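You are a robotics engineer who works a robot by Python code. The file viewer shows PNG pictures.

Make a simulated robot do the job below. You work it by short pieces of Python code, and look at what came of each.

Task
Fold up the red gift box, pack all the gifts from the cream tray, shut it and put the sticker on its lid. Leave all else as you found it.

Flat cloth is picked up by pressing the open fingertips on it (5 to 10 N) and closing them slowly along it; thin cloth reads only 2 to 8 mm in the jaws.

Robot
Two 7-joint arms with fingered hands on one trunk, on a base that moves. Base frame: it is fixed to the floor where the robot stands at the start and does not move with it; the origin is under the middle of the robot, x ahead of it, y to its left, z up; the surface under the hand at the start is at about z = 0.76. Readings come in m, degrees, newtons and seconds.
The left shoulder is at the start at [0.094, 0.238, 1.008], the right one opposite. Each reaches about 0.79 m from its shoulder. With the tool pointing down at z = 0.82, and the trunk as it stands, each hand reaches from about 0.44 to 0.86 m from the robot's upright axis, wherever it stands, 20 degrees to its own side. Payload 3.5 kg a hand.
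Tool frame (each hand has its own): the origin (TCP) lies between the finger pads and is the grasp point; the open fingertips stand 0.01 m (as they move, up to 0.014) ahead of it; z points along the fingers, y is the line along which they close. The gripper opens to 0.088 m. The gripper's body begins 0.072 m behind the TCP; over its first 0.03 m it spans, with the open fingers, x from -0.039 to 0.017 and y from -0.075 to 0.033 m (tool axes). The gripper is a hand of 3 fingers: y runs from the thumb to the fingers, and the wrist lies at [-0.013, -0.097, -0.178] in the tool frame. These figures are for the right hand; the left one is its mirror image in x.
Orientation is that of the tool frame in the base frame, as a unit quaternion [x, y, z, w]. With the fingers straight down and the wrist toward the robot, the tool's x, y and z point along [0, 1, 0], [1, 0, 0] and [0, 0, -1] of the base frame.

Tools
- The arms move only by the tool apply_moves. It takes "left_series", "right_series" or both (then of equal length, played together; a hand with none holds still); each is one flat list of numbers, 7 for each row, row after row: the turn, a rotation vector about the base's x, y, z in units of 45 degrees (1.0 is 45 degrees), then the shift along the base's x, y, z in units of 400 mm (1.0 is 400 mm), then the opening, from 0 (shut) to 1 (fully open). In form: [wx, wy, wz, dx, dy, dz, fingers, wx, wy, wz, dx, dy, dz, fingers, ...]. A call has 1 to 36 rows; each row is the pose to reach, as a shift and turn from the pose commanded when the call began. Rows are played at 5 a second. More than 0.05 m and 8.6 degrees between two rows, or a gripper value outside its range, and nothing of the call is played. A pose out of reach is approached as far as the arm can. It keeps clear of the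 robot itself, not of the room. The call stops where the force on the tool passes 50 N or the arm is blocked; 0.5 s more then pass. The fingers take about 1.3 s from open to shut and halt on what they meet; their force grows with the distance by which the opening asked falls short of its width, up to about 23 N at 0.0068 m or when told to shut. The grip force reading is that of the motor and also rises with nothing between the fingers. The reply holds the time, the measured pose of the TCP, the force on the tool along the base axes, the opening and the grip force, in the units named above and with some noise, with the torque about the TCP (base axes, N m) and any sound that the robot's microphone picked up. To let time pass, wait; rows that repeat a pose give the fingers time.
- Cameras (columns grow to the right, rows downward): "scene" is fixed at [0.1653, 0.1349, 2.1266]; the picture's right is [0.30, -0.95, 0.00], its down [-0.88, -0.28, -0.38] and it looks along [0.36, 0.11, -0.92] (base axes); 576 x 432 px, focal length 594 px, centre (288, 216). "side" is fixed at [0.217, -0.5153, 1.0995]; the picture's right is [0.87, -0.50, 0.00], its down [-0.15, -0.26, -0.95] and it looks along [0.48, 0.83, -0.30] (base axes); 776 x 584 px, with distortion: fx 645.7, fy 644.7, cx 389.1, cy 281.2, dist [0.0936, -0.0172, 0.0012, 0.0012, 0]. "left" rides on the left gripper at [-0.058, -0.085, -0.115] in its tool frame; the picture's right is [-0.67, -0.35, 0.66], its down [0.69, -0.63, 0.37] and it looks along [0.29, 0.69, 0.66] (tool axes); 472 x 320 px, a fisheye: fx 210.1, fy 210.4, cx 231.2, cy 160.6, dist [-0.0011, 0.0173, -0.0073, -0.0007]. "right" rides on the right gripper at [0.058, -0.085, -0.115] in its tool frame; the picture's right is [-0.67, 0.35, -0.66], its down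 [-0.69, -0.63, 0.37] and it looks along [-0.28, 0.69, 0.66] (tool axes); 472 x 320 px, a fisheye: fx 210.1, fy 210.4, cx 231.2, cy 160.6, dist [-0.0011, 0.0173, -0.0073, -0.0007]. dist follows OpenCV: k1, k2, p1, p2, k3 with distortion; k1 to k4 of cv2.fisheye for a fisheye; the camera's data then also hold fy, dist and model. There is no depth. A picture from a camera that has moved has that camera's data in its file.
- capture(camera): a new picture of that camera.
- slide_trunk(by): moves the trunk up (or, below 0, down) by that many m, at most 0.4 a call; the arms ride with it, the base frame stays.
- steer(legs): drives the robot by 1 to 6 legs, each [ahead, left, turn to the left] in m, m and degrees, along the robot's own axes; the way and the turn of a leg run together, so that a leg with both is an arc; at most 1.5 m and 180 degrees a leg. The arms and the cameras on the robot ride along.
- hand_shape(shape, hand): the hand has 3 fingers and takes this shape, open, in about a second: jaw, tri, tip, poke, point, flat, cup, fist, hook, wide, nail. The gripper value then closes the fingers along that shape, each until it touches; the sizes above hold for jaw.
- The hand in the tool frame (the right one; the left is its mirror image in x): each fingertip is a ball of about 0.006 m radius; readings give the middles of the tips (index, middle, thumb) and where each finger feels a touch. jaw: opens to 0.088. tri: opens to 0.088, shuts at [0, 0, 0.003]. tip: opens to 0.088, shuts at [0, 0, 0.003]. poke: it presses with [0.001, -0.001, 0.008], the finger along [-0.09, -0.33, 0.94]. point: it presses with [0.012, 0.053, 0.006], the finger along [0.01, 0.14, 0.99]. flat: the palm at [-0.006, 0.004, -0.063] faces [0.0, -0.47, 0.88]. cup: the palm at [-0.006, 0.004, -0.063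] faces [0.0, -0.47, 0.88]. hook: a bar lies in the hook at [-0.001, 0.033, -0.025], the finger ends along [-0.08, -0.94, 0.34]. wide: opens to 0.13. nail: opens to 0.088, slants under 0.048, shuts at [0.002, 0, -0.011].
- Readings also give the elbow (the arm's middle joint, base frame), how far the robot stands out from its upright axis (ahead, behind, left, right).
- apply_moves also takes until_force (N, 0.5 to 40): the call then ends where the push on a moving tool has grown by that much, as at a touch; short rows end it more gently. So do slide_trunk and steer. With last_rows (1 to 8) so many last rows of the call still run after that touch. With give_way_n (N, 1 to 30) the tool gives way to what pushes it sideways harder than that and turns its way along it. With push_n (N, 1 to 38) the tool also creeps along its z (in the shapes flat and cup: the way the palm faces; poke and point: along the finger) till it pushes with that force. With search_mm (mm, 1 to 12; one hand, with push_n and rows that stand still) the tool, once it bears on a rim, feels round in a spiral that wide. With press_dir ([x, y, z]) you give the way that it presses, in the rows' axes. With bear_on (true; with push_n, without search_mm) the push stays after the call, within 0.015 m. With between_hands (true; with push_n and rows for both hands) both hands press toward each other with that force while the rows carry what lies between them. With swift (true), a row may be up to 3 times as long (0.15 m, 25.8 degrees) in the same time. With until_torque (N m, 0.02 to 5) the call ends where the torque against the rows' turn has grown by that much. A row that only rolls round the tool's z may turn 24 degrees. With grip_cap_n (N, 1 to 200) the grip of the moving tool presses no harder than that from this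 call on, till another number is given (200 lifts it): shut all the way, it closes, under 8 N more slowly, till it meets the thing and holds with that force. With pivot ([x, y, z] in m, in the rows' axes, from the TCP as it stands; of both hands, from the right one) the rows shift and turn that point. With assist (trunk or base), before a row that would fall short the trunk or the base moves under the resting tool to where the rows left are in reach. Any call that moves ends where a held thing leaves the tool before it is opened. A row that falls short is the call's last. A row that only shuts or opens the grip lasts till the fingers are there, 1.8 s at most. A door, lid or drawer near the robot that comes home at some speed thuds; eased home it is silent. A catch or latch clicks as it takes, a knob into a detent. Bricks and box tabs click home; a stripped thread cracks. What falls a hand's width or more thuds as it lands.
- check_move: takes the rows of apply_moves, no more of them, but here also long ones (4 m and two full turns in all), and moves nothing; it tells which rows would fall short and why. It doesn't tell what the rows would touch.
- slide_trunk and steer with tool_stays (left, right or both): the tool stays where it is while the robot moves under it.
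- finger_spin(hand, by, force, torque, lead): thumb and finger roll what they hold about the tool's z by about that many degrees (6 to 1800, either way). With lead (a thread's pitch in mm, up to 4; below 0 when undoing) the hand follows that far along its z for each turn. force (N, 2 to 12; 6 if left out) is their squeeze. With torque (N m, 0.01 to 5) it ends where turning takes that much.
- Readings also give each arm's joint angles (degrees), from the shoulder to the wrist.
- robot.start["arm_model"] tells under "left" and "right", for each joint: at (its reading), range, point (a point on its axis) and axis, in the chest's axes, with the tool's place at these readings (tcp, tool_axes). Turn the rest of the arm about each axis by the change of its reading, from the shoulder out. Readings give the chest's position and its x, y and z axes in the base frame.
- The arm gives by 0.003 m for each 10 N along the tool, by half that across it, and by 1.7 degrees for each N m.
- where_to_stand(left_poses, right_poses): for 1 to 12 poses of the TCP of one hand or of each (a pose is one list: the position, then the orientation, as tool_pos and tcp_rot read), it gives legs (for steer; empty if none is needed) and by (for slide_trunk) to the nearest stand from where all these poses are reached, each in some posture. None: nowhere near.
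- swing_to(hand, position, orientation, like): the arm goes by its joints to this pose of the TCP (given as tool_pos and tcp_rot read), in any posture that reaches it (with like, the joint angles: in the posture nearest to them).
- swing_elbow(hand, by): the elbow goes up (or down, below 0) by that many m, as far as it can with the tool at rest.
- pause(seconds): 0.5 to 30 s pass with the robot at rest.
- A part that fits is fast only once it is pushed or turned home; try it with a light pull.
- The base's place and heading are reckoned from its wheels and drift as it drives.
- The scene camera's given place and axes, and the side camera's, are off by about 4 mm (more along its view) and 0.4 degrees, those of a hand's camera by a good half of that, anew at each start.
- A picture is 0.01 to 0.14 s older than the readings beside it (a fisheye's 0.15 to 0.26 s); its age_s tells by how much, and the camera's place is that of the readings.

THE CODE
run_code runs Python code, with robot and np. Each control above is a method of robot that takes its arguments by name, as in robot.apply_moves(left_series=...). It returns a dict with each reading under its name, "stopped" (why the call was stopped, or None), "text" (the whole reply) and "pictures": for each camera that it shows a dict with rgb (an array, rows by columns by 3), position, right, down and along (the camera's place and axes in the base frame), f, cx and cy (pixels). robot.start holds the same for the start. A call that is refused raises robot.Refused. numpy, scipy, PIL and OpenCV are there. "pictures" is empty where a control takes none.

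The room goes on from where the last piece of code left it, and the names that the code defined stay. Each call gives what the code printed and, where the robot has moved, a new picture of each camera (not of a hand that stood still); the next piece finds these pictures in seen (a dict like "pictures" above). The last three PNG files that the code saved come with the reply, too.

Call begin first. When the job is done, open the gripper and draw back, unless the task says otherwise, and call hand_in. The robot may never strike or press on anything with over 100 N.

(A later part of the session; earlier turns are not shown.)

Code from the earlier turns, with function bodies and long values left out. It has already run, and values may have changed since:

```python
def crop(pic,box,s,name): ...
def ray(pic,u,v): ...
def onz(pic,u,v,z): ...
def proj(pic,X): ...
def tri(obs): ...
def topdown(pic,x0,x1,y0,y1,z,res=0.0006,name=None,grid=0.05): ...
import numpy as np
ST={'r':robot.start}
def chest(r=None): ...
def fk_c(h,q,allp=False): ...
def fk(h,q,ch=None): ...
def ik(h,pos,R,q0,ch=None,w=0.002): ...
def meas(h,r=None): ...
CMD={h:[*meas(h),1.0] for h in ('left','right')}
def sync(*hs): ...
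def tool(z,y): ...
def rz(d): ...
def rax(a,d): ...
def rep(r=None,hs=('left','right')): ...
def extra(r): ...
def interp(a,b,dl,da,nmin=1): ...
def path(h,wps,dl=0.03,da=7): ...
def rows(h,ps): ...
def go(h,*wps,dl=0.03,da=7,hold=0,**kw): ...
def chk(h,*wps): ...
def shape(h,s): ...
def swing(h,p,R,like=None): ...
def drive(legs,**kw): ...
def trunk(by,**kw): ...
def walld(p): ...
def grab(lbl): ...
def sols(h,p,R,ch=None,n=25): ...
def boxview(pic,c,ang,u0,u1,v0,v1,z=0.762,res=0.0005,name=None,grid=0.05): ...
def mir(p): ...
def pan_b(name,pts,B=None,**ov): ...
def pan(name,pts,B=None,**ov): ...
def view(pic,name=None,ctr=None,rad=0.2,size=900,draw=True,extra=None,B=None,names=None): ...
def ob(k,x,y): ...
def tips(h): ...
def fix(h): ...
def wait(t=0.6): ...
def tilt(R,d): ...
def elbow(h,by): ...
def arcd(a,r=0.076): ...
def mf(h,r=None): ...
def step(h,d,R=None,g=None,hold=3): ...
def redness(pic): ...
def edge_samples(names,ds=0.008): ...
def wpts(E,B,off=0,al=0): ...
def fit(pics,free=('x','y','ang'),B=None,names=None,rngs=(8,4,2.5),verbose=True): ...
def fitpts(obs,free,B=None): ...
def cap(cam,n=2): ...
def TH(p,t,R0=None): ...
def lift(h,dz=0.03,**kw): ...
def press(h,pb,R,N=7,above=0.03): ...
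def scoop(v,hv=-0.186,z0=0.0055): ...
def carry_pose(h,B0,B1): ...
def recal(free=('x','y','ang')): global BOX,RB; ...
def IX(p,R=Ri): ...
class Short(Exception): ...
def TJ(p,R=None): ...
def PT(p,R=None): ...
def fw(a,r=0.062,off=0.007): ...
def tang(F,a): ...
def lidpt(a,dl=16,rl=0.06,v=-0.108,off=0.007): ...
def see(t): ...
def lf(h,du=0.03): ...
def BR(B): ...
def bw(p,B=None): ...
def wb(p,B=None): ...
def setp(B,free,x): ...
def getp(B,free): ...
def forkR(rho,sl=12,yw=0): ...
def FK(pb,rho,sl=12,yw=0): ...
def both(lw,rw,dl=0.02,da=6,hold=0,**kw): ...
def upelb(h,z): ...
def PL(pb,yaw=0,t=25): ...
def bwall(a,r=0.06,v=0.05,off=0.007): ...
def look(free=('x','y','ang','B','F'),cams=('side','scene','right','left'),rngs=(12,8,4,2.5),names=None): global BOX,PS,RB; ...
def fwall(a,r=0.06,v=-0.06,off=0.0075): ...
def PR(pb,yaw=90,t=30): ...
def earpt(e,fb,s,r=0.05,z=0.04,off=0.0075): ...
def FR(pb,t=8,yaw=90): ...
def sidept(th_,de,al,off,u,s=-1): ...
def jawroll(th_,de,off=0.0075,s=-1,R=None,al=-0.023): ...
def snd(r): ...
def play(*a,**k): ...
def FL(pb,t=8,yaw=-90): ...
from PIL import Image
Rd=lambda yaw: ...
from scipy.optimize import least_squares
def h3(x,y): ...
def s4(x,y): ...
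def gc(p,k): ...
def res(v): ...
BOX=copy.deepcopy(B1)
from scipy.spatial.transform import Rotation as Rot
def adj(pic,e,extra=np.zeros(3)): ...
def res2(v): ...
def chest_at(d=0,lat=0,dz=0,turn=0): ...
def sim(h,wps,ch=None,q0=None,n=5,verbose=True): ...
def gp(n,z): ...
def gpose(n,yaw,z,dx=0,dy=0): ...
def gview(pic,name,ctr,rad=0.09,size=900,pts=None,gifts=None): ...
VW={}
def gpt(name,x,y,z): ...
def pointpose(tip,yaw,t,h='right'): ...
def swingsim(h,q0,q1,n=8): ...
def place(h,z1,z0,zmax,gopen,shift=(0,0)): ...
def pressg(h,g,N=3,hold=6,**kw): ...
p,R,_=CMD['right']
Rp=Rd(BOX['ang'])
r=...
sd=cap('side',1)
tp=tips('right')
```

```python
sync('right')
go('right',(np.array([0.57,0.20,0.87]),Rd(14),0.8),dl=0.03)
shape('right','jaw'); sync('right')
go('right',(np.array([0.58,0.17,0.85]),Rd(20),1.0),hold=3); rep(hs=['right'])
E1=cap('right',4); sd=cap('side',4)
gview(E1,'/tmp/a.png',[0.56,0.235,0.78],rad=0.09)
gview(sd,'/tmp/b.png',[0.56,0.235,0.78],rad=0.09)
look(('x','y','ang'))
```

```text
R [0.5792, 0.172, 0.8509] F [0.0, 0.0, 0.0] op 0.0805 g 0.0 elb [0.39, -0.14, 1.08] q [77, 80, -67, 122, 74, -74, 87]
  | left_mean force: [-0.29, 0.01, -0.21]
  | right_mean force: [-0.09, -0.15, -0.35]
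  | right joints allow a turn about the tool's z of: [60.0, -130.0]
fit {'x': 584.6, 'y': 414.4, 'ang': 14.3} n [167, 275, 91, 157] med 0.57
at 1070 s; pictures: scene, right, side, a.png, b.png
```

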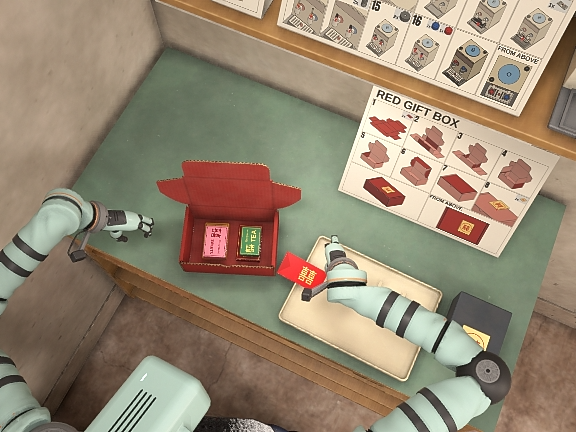

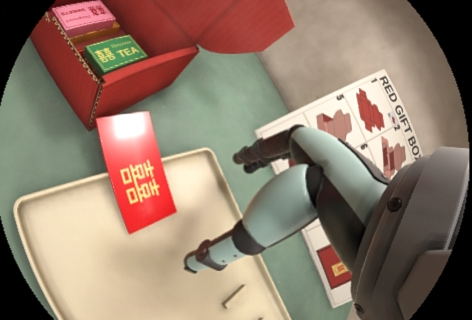

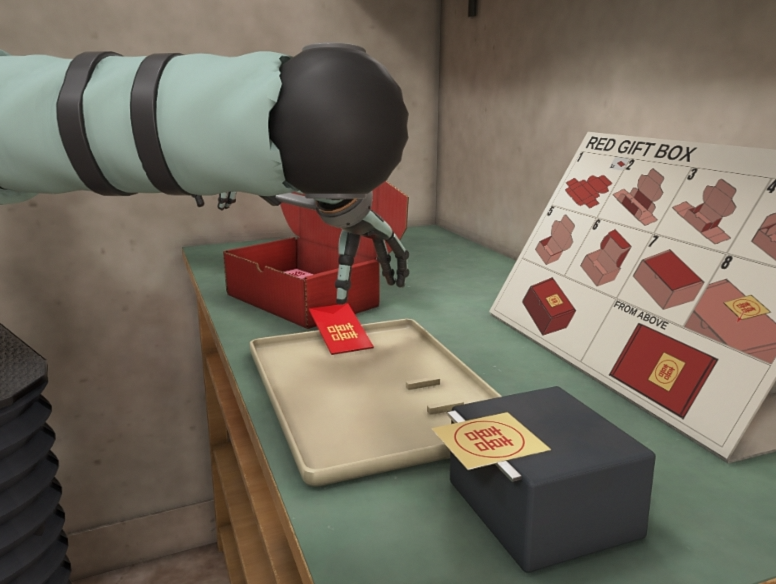

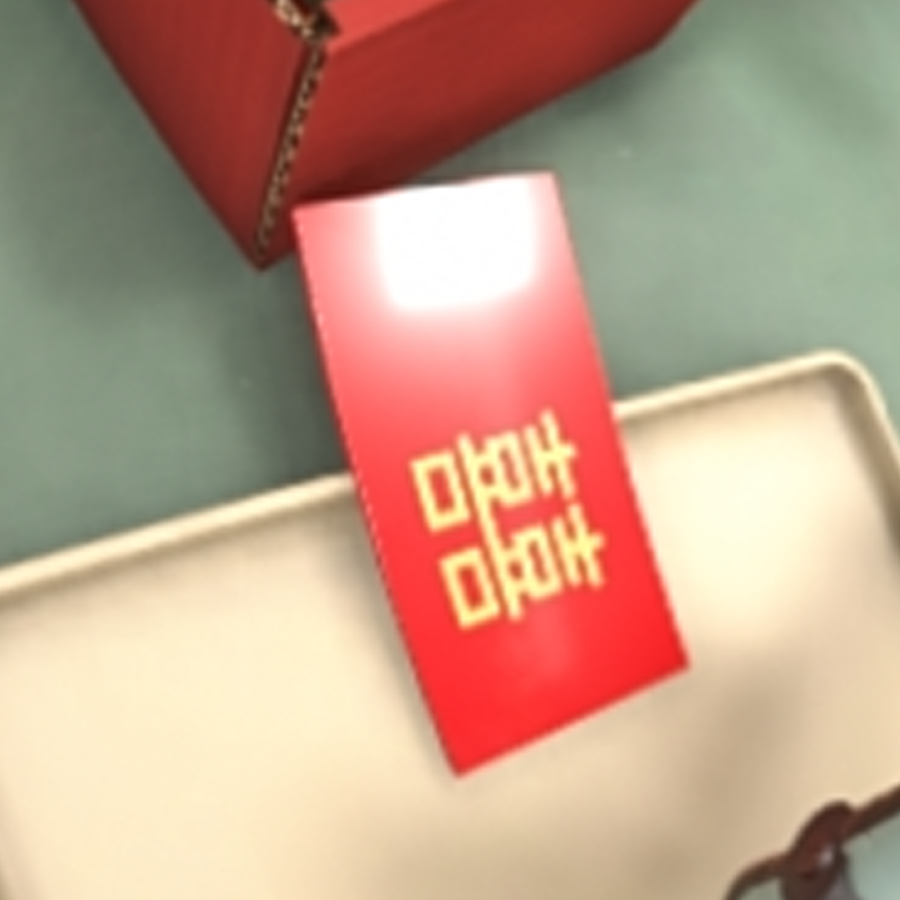

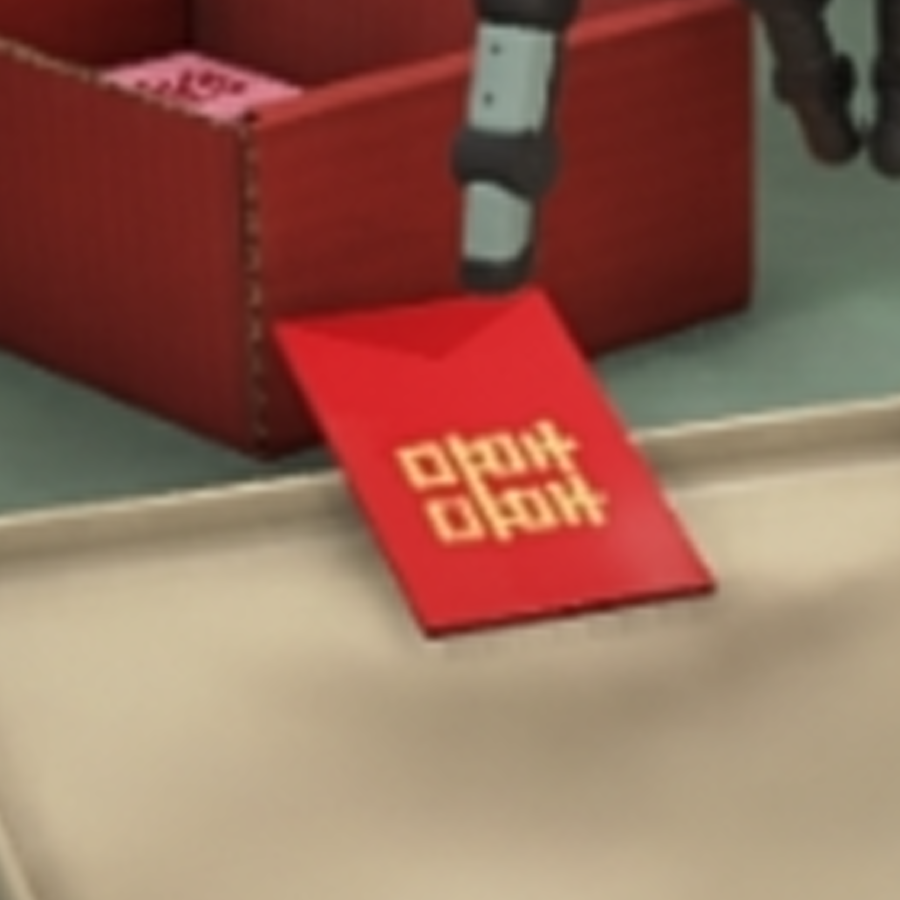

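```python
def uvof(name,x,y):
    pic,M=VW[name]; return pic,np.linalg.solve(M[:,:2],np.array([x,y])-M[:,2])
ob_=[('/tmp/a.png',(-1,1),(293,209)),('/tmp/a.png',(1,1),(555,173)),('/tmp/a.png',(1,-1),(690,665)),('/tmp/a.png',(-1,-1),(455,777)),
     ('/tmp/b.png',(-1,1),(275,324)),('/tmp/b.png',(1,1),(540,288)),('/tmp/b.png',(1,-1),(715,586)),('/tmp/b.png',(-1,-1),(427,633))]
def ept(v,k): return v[:3]+Rot.from_euler('ZXY',v[3:6],degrees=True).as_matrix()@np.array([k[0]*0.0577/2,k[1]*0.1107/2,0])
def re(v):
    o=[]
    for nm,k,xy in ob_:
        pic,uv=uvof(nm,*xy); X=ept(v,k)
        if nm=='/tmp/b.png': X=X+v[6:9]
        o+=list(np.array(proj(pic,X)).ravel()[:2]-uv)
    o+=list(v[6:9]/0.005*0.5)
    o+=[(ept(v,(0,-1))[2]-0.767)/0.002]
    return o
so=least_squares(re,[0.56,0.23,0.78,0,12,0,0,0,0],x_scale=[.001]*3+[1]*3+[.001]*3); EV=so.x; print(EV,np.round(so.fun,1))
for k in [(-1,1),(1,1),(1,-1),(-1,-1)]: print(ept(EV,k))
print('rim',gpt('/tmp/a.png',340,485,0.779),gpt('/tmp/a.png',625,405,0.779))
```

```text
[ 0.5681  0.2303  0.7797 -8.347  13.2959 -1.0143 -0.0008  0.003  -0.0005] [ 0.5 -0.4 -0.6 -0.  -0.1  0.7  0.2 -0.3 -0.3  0.2 -0.1 -0.2  0.3 -0.2
  0.   0.2 -0.1  0.3 -0.  -0. ]
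[0.5474 0.2879 0.7919]
[0.6044 0.2793 0.7929]
[0.5888 0.1727 0.7674]
[0.5317 0.1813 0.7664]
rim [0.5368 0.238  0.779 ] [0.6019 0.2285 0.779 ]
at 1070 s; pictures: none, as the robot has not moved
```

```python
RE=Rot.from_euler('ZXY',EV[3:6],degrees=True).as_matrix()
Rg=np.column_stack([RE[:,1],RE[:,0],-RE[:,2]])
pg=EV[:3]+RE@np.array([0,0.026,-0.001])
g=0.076/0.088
print(pg,chk('right',(pg-Rg[:,2]*0.05,Rg,g),(pg,Rg,g)))
go('right',(pg-Rg[:,2]*0.05,Rg,g),dl=0.025)
go('right',(pg-Rg[:,2]*0.02,Rg,g),dl=0.01,hold=2); fix('right'); rep(hs=['right'])
pr=cap('right',4); sd=cap('side',4); tp=tips('right'); print(tp)
ex=[ept(EV,k) for k in [(-1,1),(1,1),(1,-1),(-1,-1)]]
gview(pr,'/tmp/a.png',pg,rad=0.07,pts=list(tp)+list(tp+Rg[:,2]*0.017)+ex)
gview(sd,'/tmp/b.png',pg,rad=0.07,pts=list(tp)+list(tp+Rg[:,2]*0.017)+ex)
```

```text
[0.5718 0.2555 0.7847] every row is in reach
right fingertips at the last pose, as now bent (base frame): [[0.618, 0.255, 0.783], [0.618, 0.241, 0.78], [0.52, 0.264, 0.782]]
R [0.5714, 0.252, 0.8055] F [0.5, -0.4, 0.3] op 0.0742 g 0.1 elb [0.43, -0.07, 1.02] q [76, 61, -71, 119, 65, -95, 138]
  | right joints allow a turn about the tool's z of: [30.0, -60.0]
[[0.6157 0.2516 0.8046]
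 [0.6149 0.2374 0.801 ]
 [0.5269 0.2588 0.8033]]
at 1075 s; pictures: scene, right, side, a.png, b.png
```

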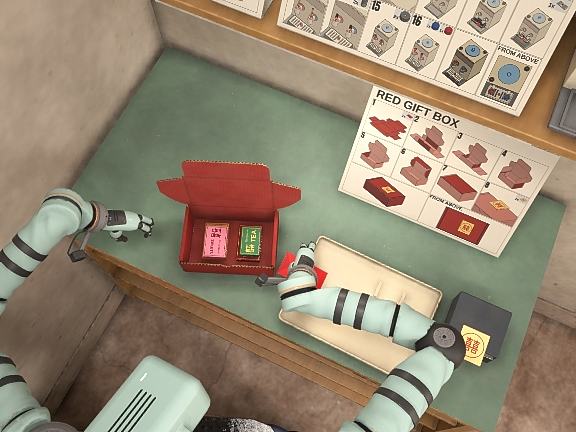

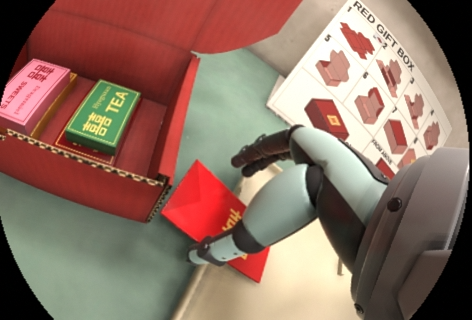

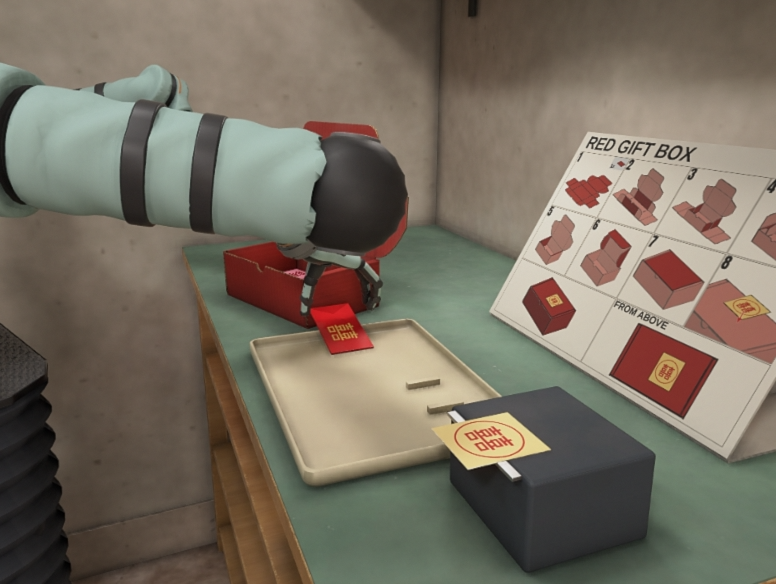

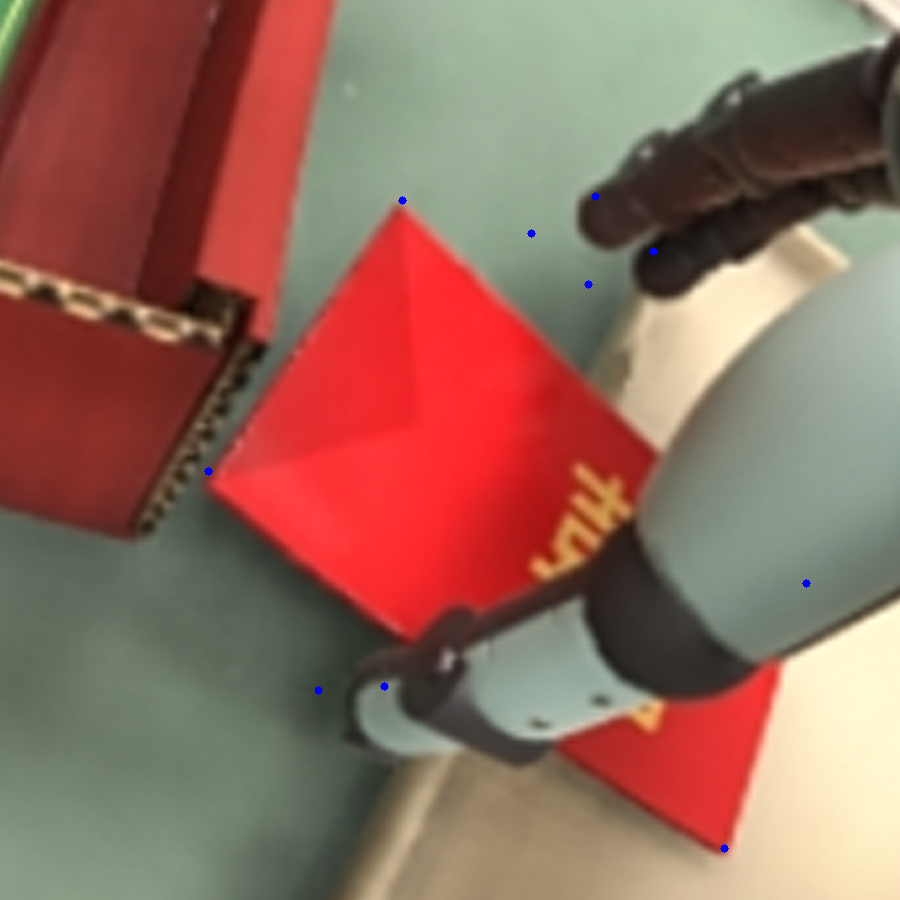

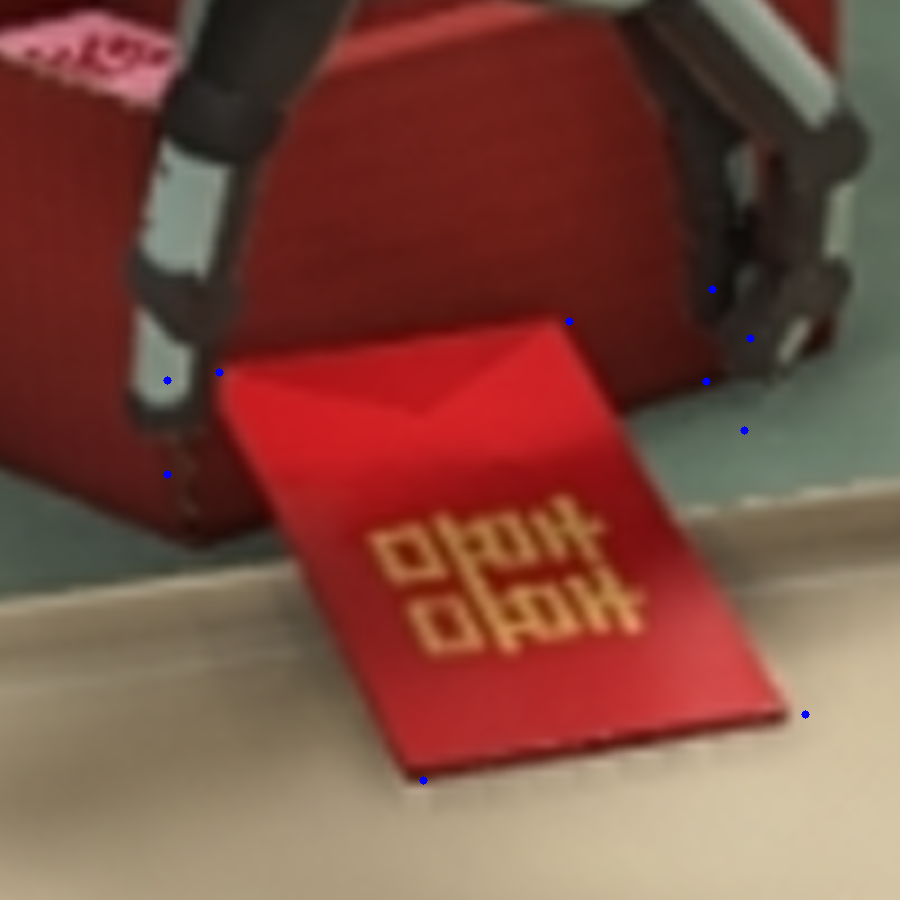

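```python
p,R,g=CMD['right']; p2=p+R[:,2]*0.020+R[:,0]*0.002+R[:,1]*(-0.001)
r=go('right',(p2,R,g),dl=0.003,until_force=1.5); rep(hs=['right'])
if not r['stopped']:
    go('right',(p2,R,0.72),hold=2)
    r=go('right',(p2,R,0.0),hold=6,grip_cap_n=7); rep(hs=['right']); print(np.array(r['right_fingertips']))
pr=cap('right',4); sd=cap('side',4); tp=tips('right')
gview(pr,'/tmp/a.png',pg,rad=0.07)
gview(sd,'/tmp/b.png',pg,rad=0.07)
```

```text
R [0.5699, 0.2565, 0.7855] F [-0.5, 0.3, 0.6] op 0.0742 g 0.0 elb [0.43, -0.06, 1.0] q [74, 59, -72, 117, 61, -94, 138]
  | right joints allow a turn about the tool's z of: [30.0, -70.0]
R [0.5699, 0.2567, 0.7859] F [1.2, -0.5, 0.0] op 0.0299 g 6.6 elb [0.43, -0.06, 1.0] q [74, 59, -72, 117, 62, -94, 138]
  | left_mean force: [0.08, -0.13, 0.0]
  | right_mean force: [-0.19, -0.17, 0.11]
  | right joints allow a turn about the tool's z of: [30.0, -70.0]
[[ 0.0046  0.0171  0.0021]
 [-0.0094  0.0211  0.0019]
 [ 0.0007 -0.017   0.0017]]
at 1080 s; pictures: scene, right, side, a.png, b.png
```

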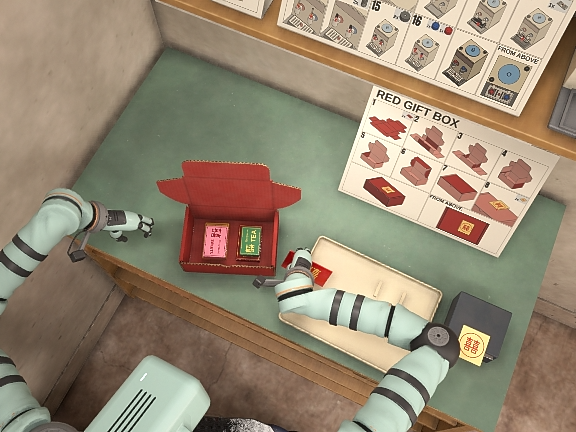

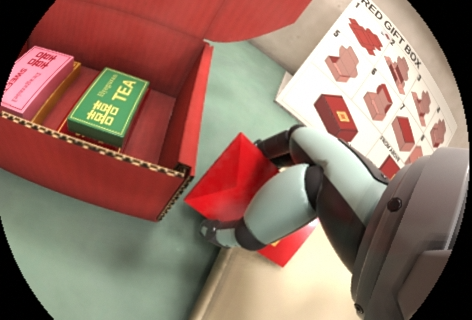

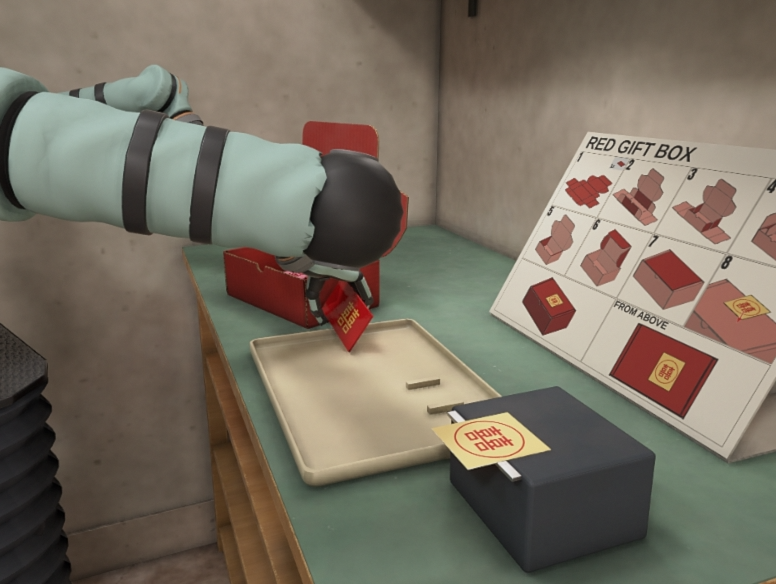

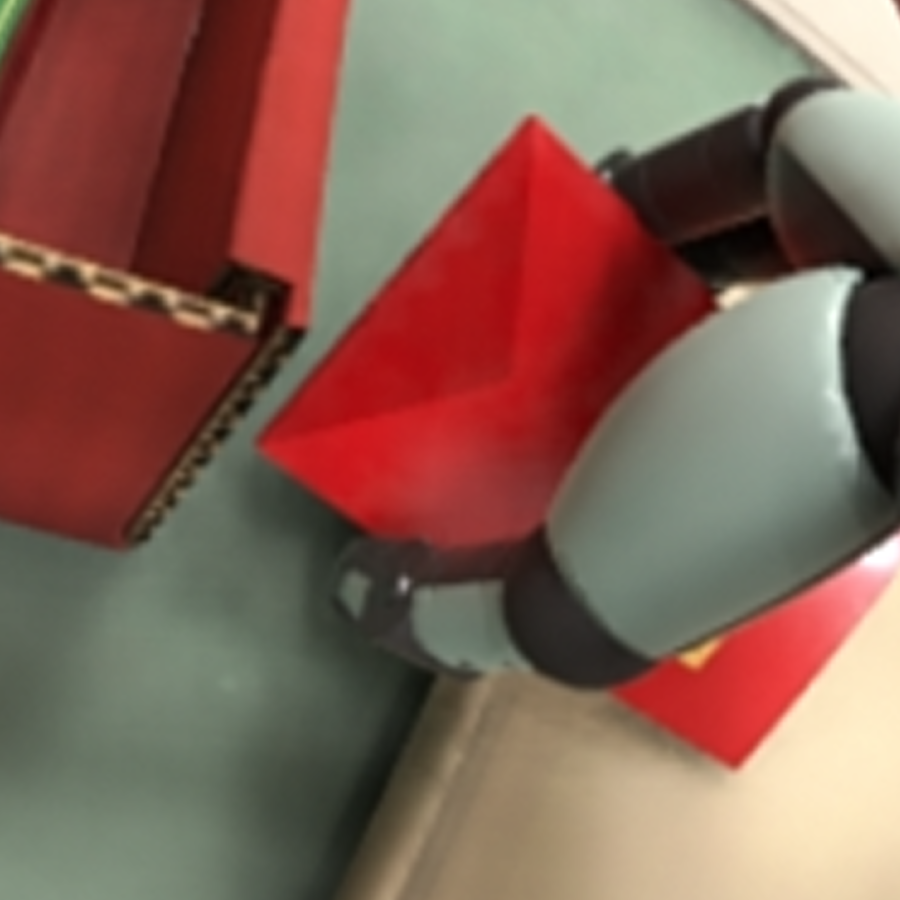

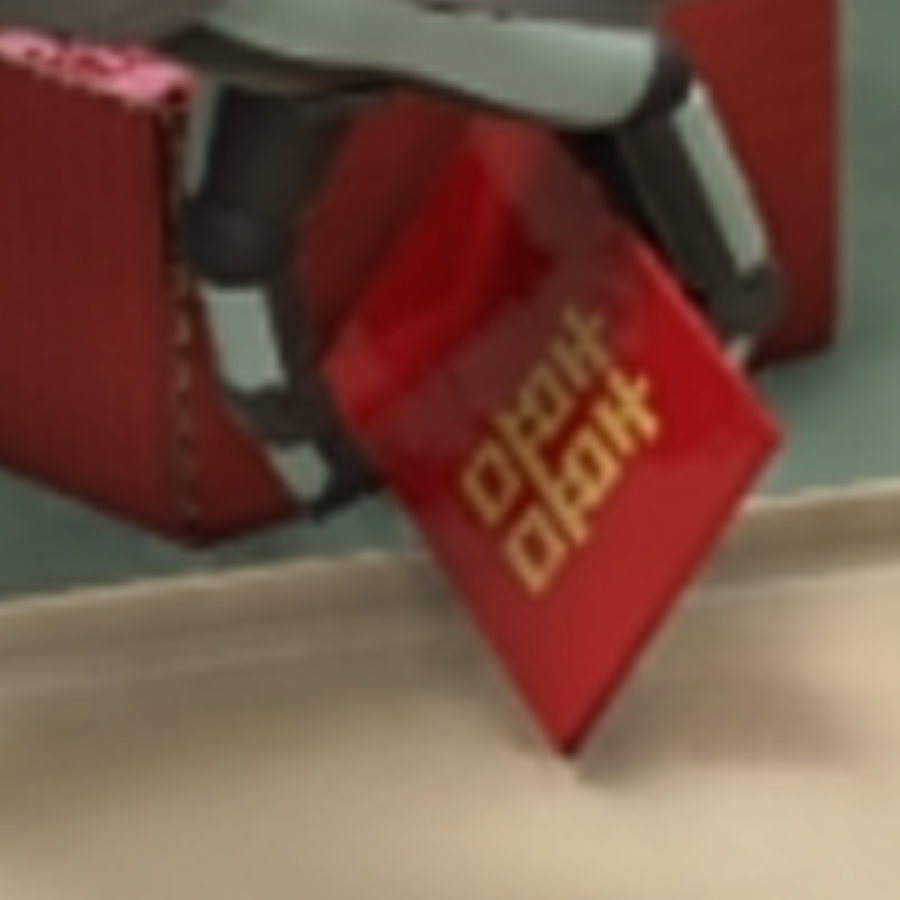

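```python
wait(1.0); rep(hs=['right']); r=ST['r']; print(np.array(r['right_fingertips'])); print(r['text'][-700:])
pr=cap('right',4); sd=cap('side',4); pl=cap('left',3)
gview(pr,'/tmp/a.png',pg,rad=0.07)
gview(sd,'/tmp/b.png',pg,rad=0.07)
```

```text
R [0.5699, 0.2567, 0.7859] F [0.0, 0.3, 0.7] op 0.0032 g 0.0 elb [0.43, -0.06, 1.0] q [74, 59, -72, 117, 62, -94, 138]
  | left_mean force: [0.25, 0.0, 0.16]
  | right_mean force: [-0.21, 0.0, 0.04]
[[ 0.005   0.0065  0.0037]
 [-0.0084  0.0071  0.0039]
 [-0.0001 -0.0094  0.0031]]
, 0.2567, 0.7859]
right_tcp_rot: [0.751, 0.65, 0.094, -0.067]
right_wrist_force: [0.0, 0.3, 0.7]
right_mean force: [-0.21, 0.0, 0.04]
right_moment: [-0.05, 0.01, 0.01]
right_opening: 0.0032
right_finger_force: 0.0
right_shape: jaw
right_fingertips: [[0.005, 0.0065, 0.0037], [-0.0084, 0.0071, 0.0039], [-0.0001, -0.0094, 0.0031]]
right_joint angles: [74.1, 58.6, -71.5, 117.3, 61.5, -94.0, 138.1]
right_elbow: [0.4303, -0.0635, 1.0034]
trunk travel left (down, up): [-0.148, 0.306]
robot x, y, heading: [-0.0049, 0.2586, 15.0]
stands out: [0.605, 0.259, 0.527, 0.487]
chest position: [0.047, 0.2741, 1.0647]
chest axes: [[0.936, 0.2493, -0.2487], [-0.2575, 0.9663, -0.0003], [0.2402, 0.0644, 0.9686]]
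at 1081 s; pictures: scene, right, side, a.png, b.png
```

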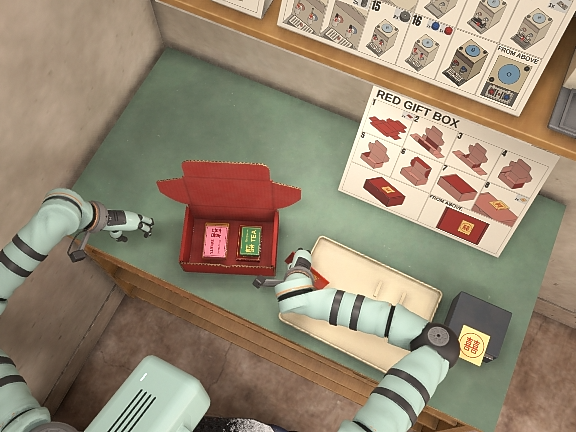

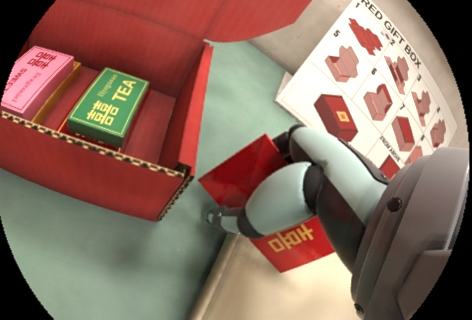

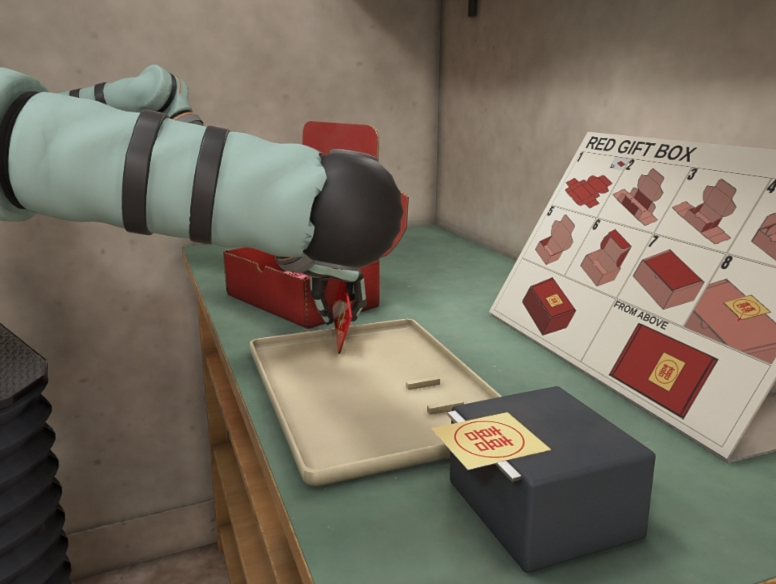

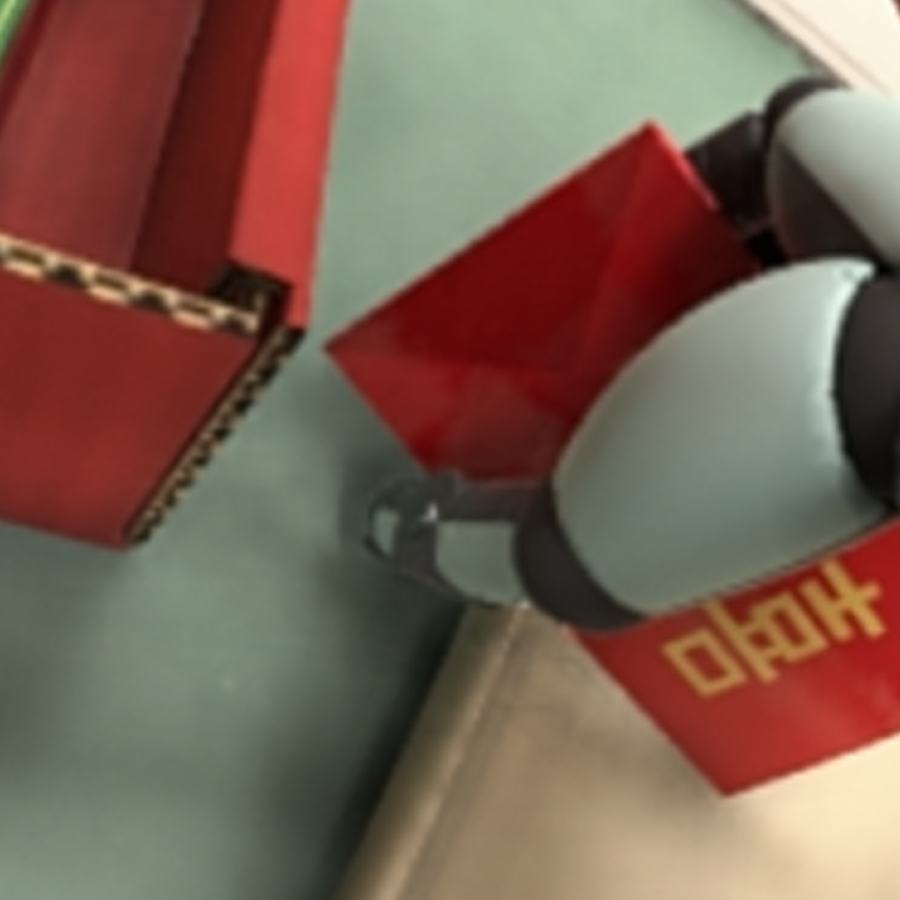

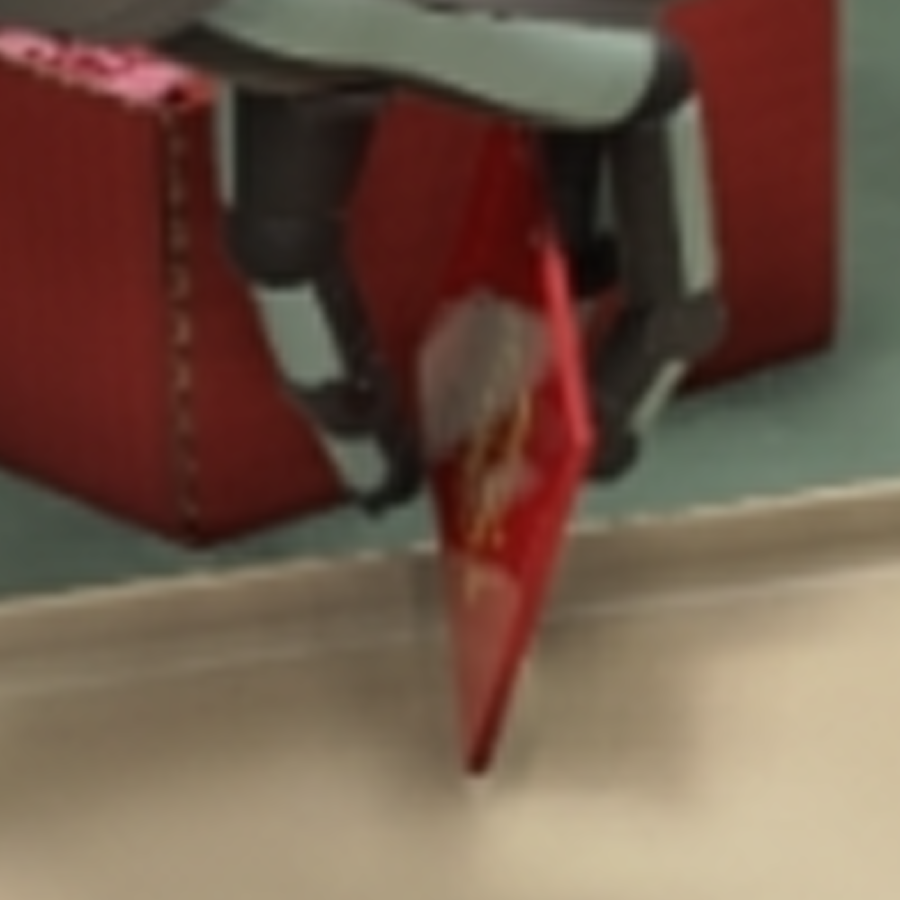

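```python
p,R,_=CMD['right']; p3=p+R[:,2]*0.005
CMD['right'][2]=0.09
r=go('right',(p3,R,0.09),dl=0.0025,hold=2); rep(hs=['right'])
r=go('right',(p3,R,0.0),hold=6,grip_cap_n=10); rep(hs=['right']); print(np.array(r['right_fingertips']))
pr=cap('right',4); sd=cap('side',4)
gview(pr,'/tmp/a.png',pg,rad=0.07)
gview(sd,'/tmp/b.png',pg,rad=0.07)
```

```text
R [0.5696, 0.2599, 0.7806] F [-0.3, 0.2, -0.7] op 0.0099 g 0.1 elb [0.43, -0.06, 1.0] q [74, 58, -72, 117, 61, -94, 138]
  | left_mean force: [-0.44, -0.14, 0.26]
  | right_mean force: [0.17, -0.05, 0.09]
  | right joints allow a turn about the tool's z of: [30.0, -70.0]
R [0.5696, 0.2599, 0.7806] F [0.5, 0.5, 0.0] op 0.0 g 9.8 elb [0.43, -0.06, 1.0] q [74, 58, -72, 117, 61, -94, 138]
  | left_mean force: [-0.1, -0.05, -0.05]
  | right_mean force: [0.08, -0.03, 0.05]
  | right_touch: [[0.0026, -0.0007, -0.0026], -, [-0.0001, -0.0031, -0.0024]]
  | right joints allow a turn about the tool's z of: [30.0, -70.0]
[[ 0.0042  0.      0.0021]
 [-0.0095  0.0004  0.0037]
 [-0.0005 -0.0051  0.0018]]
at 1085 s; pictures: scene, right, side, a.png, b.png
```

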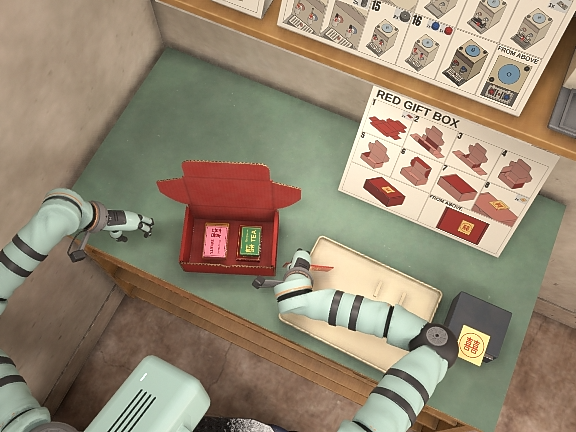

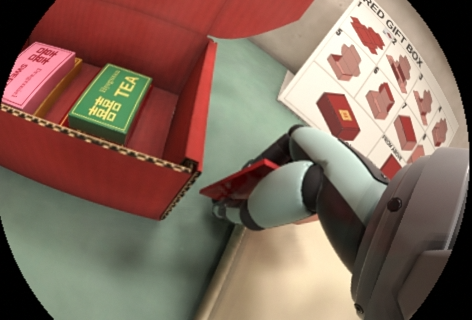

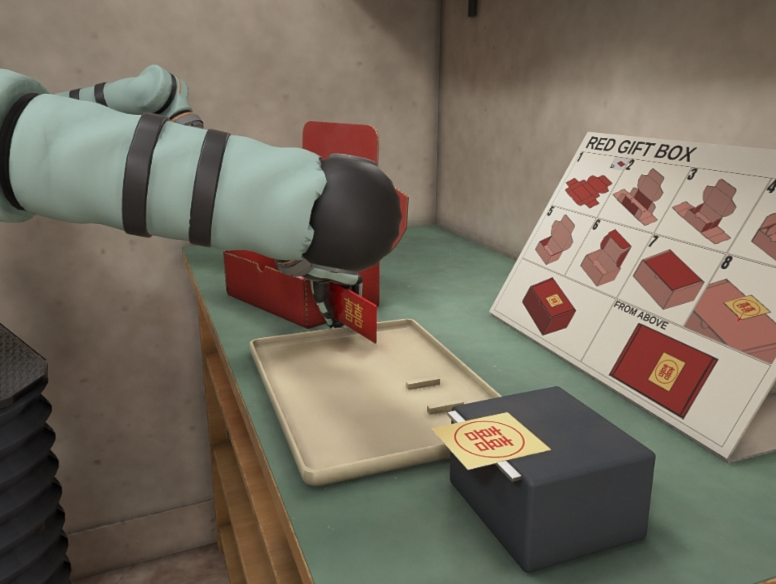

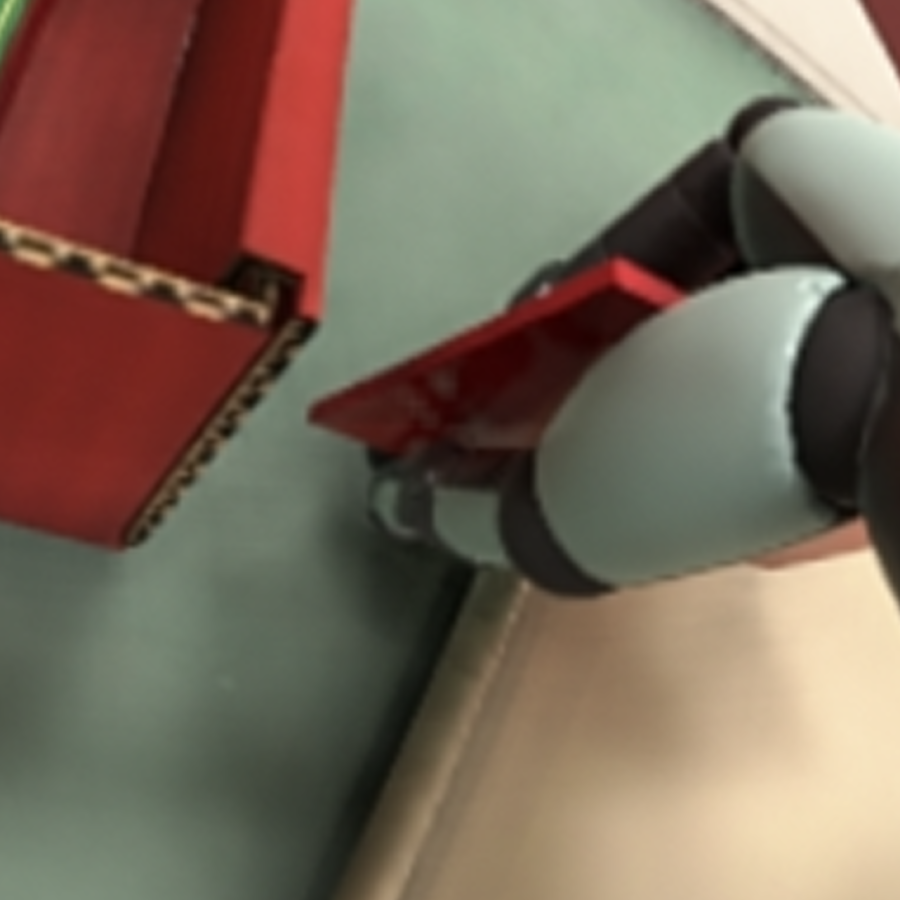

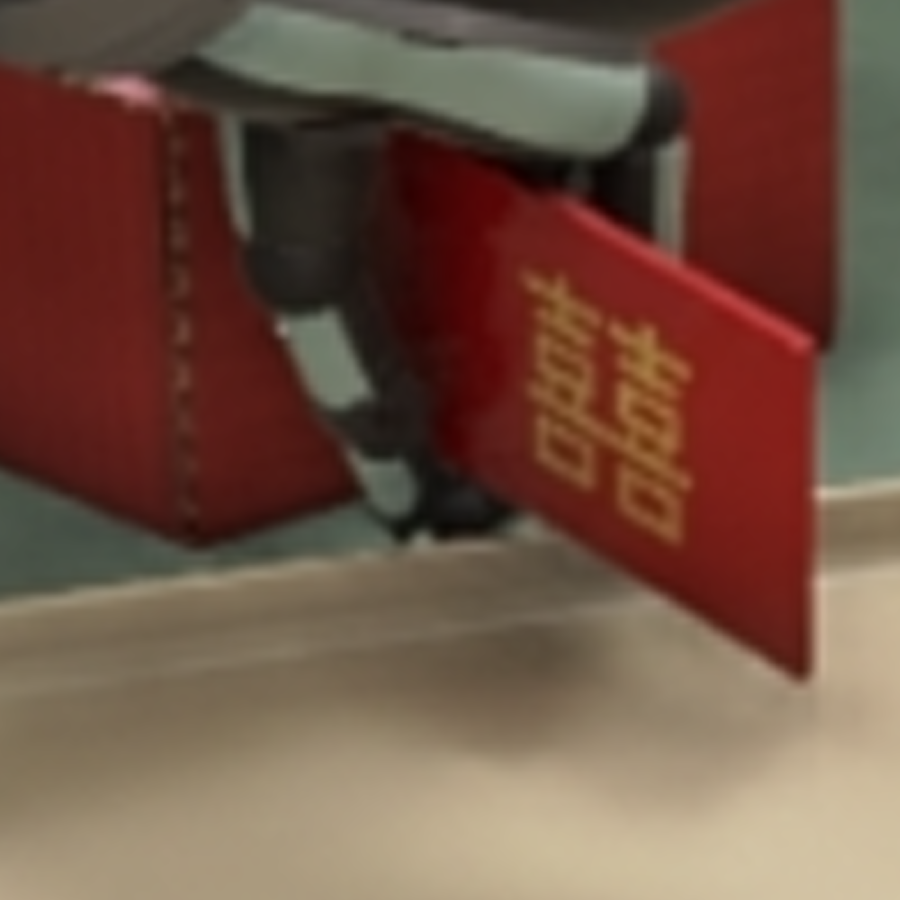

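```python
p,R,_=CMD['right']
r=go('right',(p+np.array([0,0,0.015]),R,0.0),dl=0.004,hold=2); rep(hs=['right'])
H0=cap('right',2)
r=go('right',(np.array([0.57,0.20,0.797]),Rd(0),0.0),dl=0.008,da=2,hold=2); rep(hs=['right'])
wait(4); rep(hs=['right'])
pr=cap('right',4); sd=cap('side',4); sc=cap('scene',4)
c=CMD['right'][0]+np.array([0,-0.02,0.02])
Image.fromarray(np.hstack([H0['rgb'][100:300,160:380],pr['rgb'][100:300,160:380]])).resize((1320,600),Image.LANCZOS).save('/tmp/a.png')
gview(sd,'/tmp/b.png',c,rad=0.08)
gview(sc,'/tmp/c.png',c,rad=0.08)
```

```text
R [0.5711, 0.2591, 0.7954] F [-0.1, 0.2, 0.0] op 0.0 g 10.5 elb [0.43, -0.06, 1.01] q [75, 59, -71, 118, 63, -95, 138]
  | left_mean force: [0.23, -0.15, -0.35]
  | right_mean force: [0.13, 0.36, -0.16]
  | right_touch: [[0.0026, -0.0012, -0.0038], -, [0.0003, -0.002, -0.0023]]
  | right joints allow a turn about the tool's z of: [30.0, -70.0]
R [0.5702, 0.1999, 0.7976] F [0.6, -0.7, -1.0] op 0.0 g 10.4 elb [0.42, -0.09, 1.04] q [77, 67, -74, 120, 69, -94, 123]
  | left_mean force: [0.06, 0.07, 0.12]
  | right_mean force: [0.12, -0.09, 0.1]
  | right_touch: [[0.004, -0.0015, -0.0026], -, [-0.0008, -0.0015, -0.0028]]
  | right joints allow a turn about the tool's z of: [40.0, -190.0]
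R [0.5703, 0.2, 0.7976] F [0.1, -0.2, 0.0] op 0.0 g 10.2 elb [0.42, -0.09, 1.04] q [77, 67, -74, 120, 69, -94, 123]
  | left_mean force: [0.05, -0.04, 0.04]
  | right_mean force: [-0.03, 0.0, 0.0]
  | right_touch: [[0.0026, 0.0003, -0.004], -, [-0.0006, -0.0014, -0.0028]]
at 1092 s; pictures: scene, right, side, a.png, b.png, c.png
```

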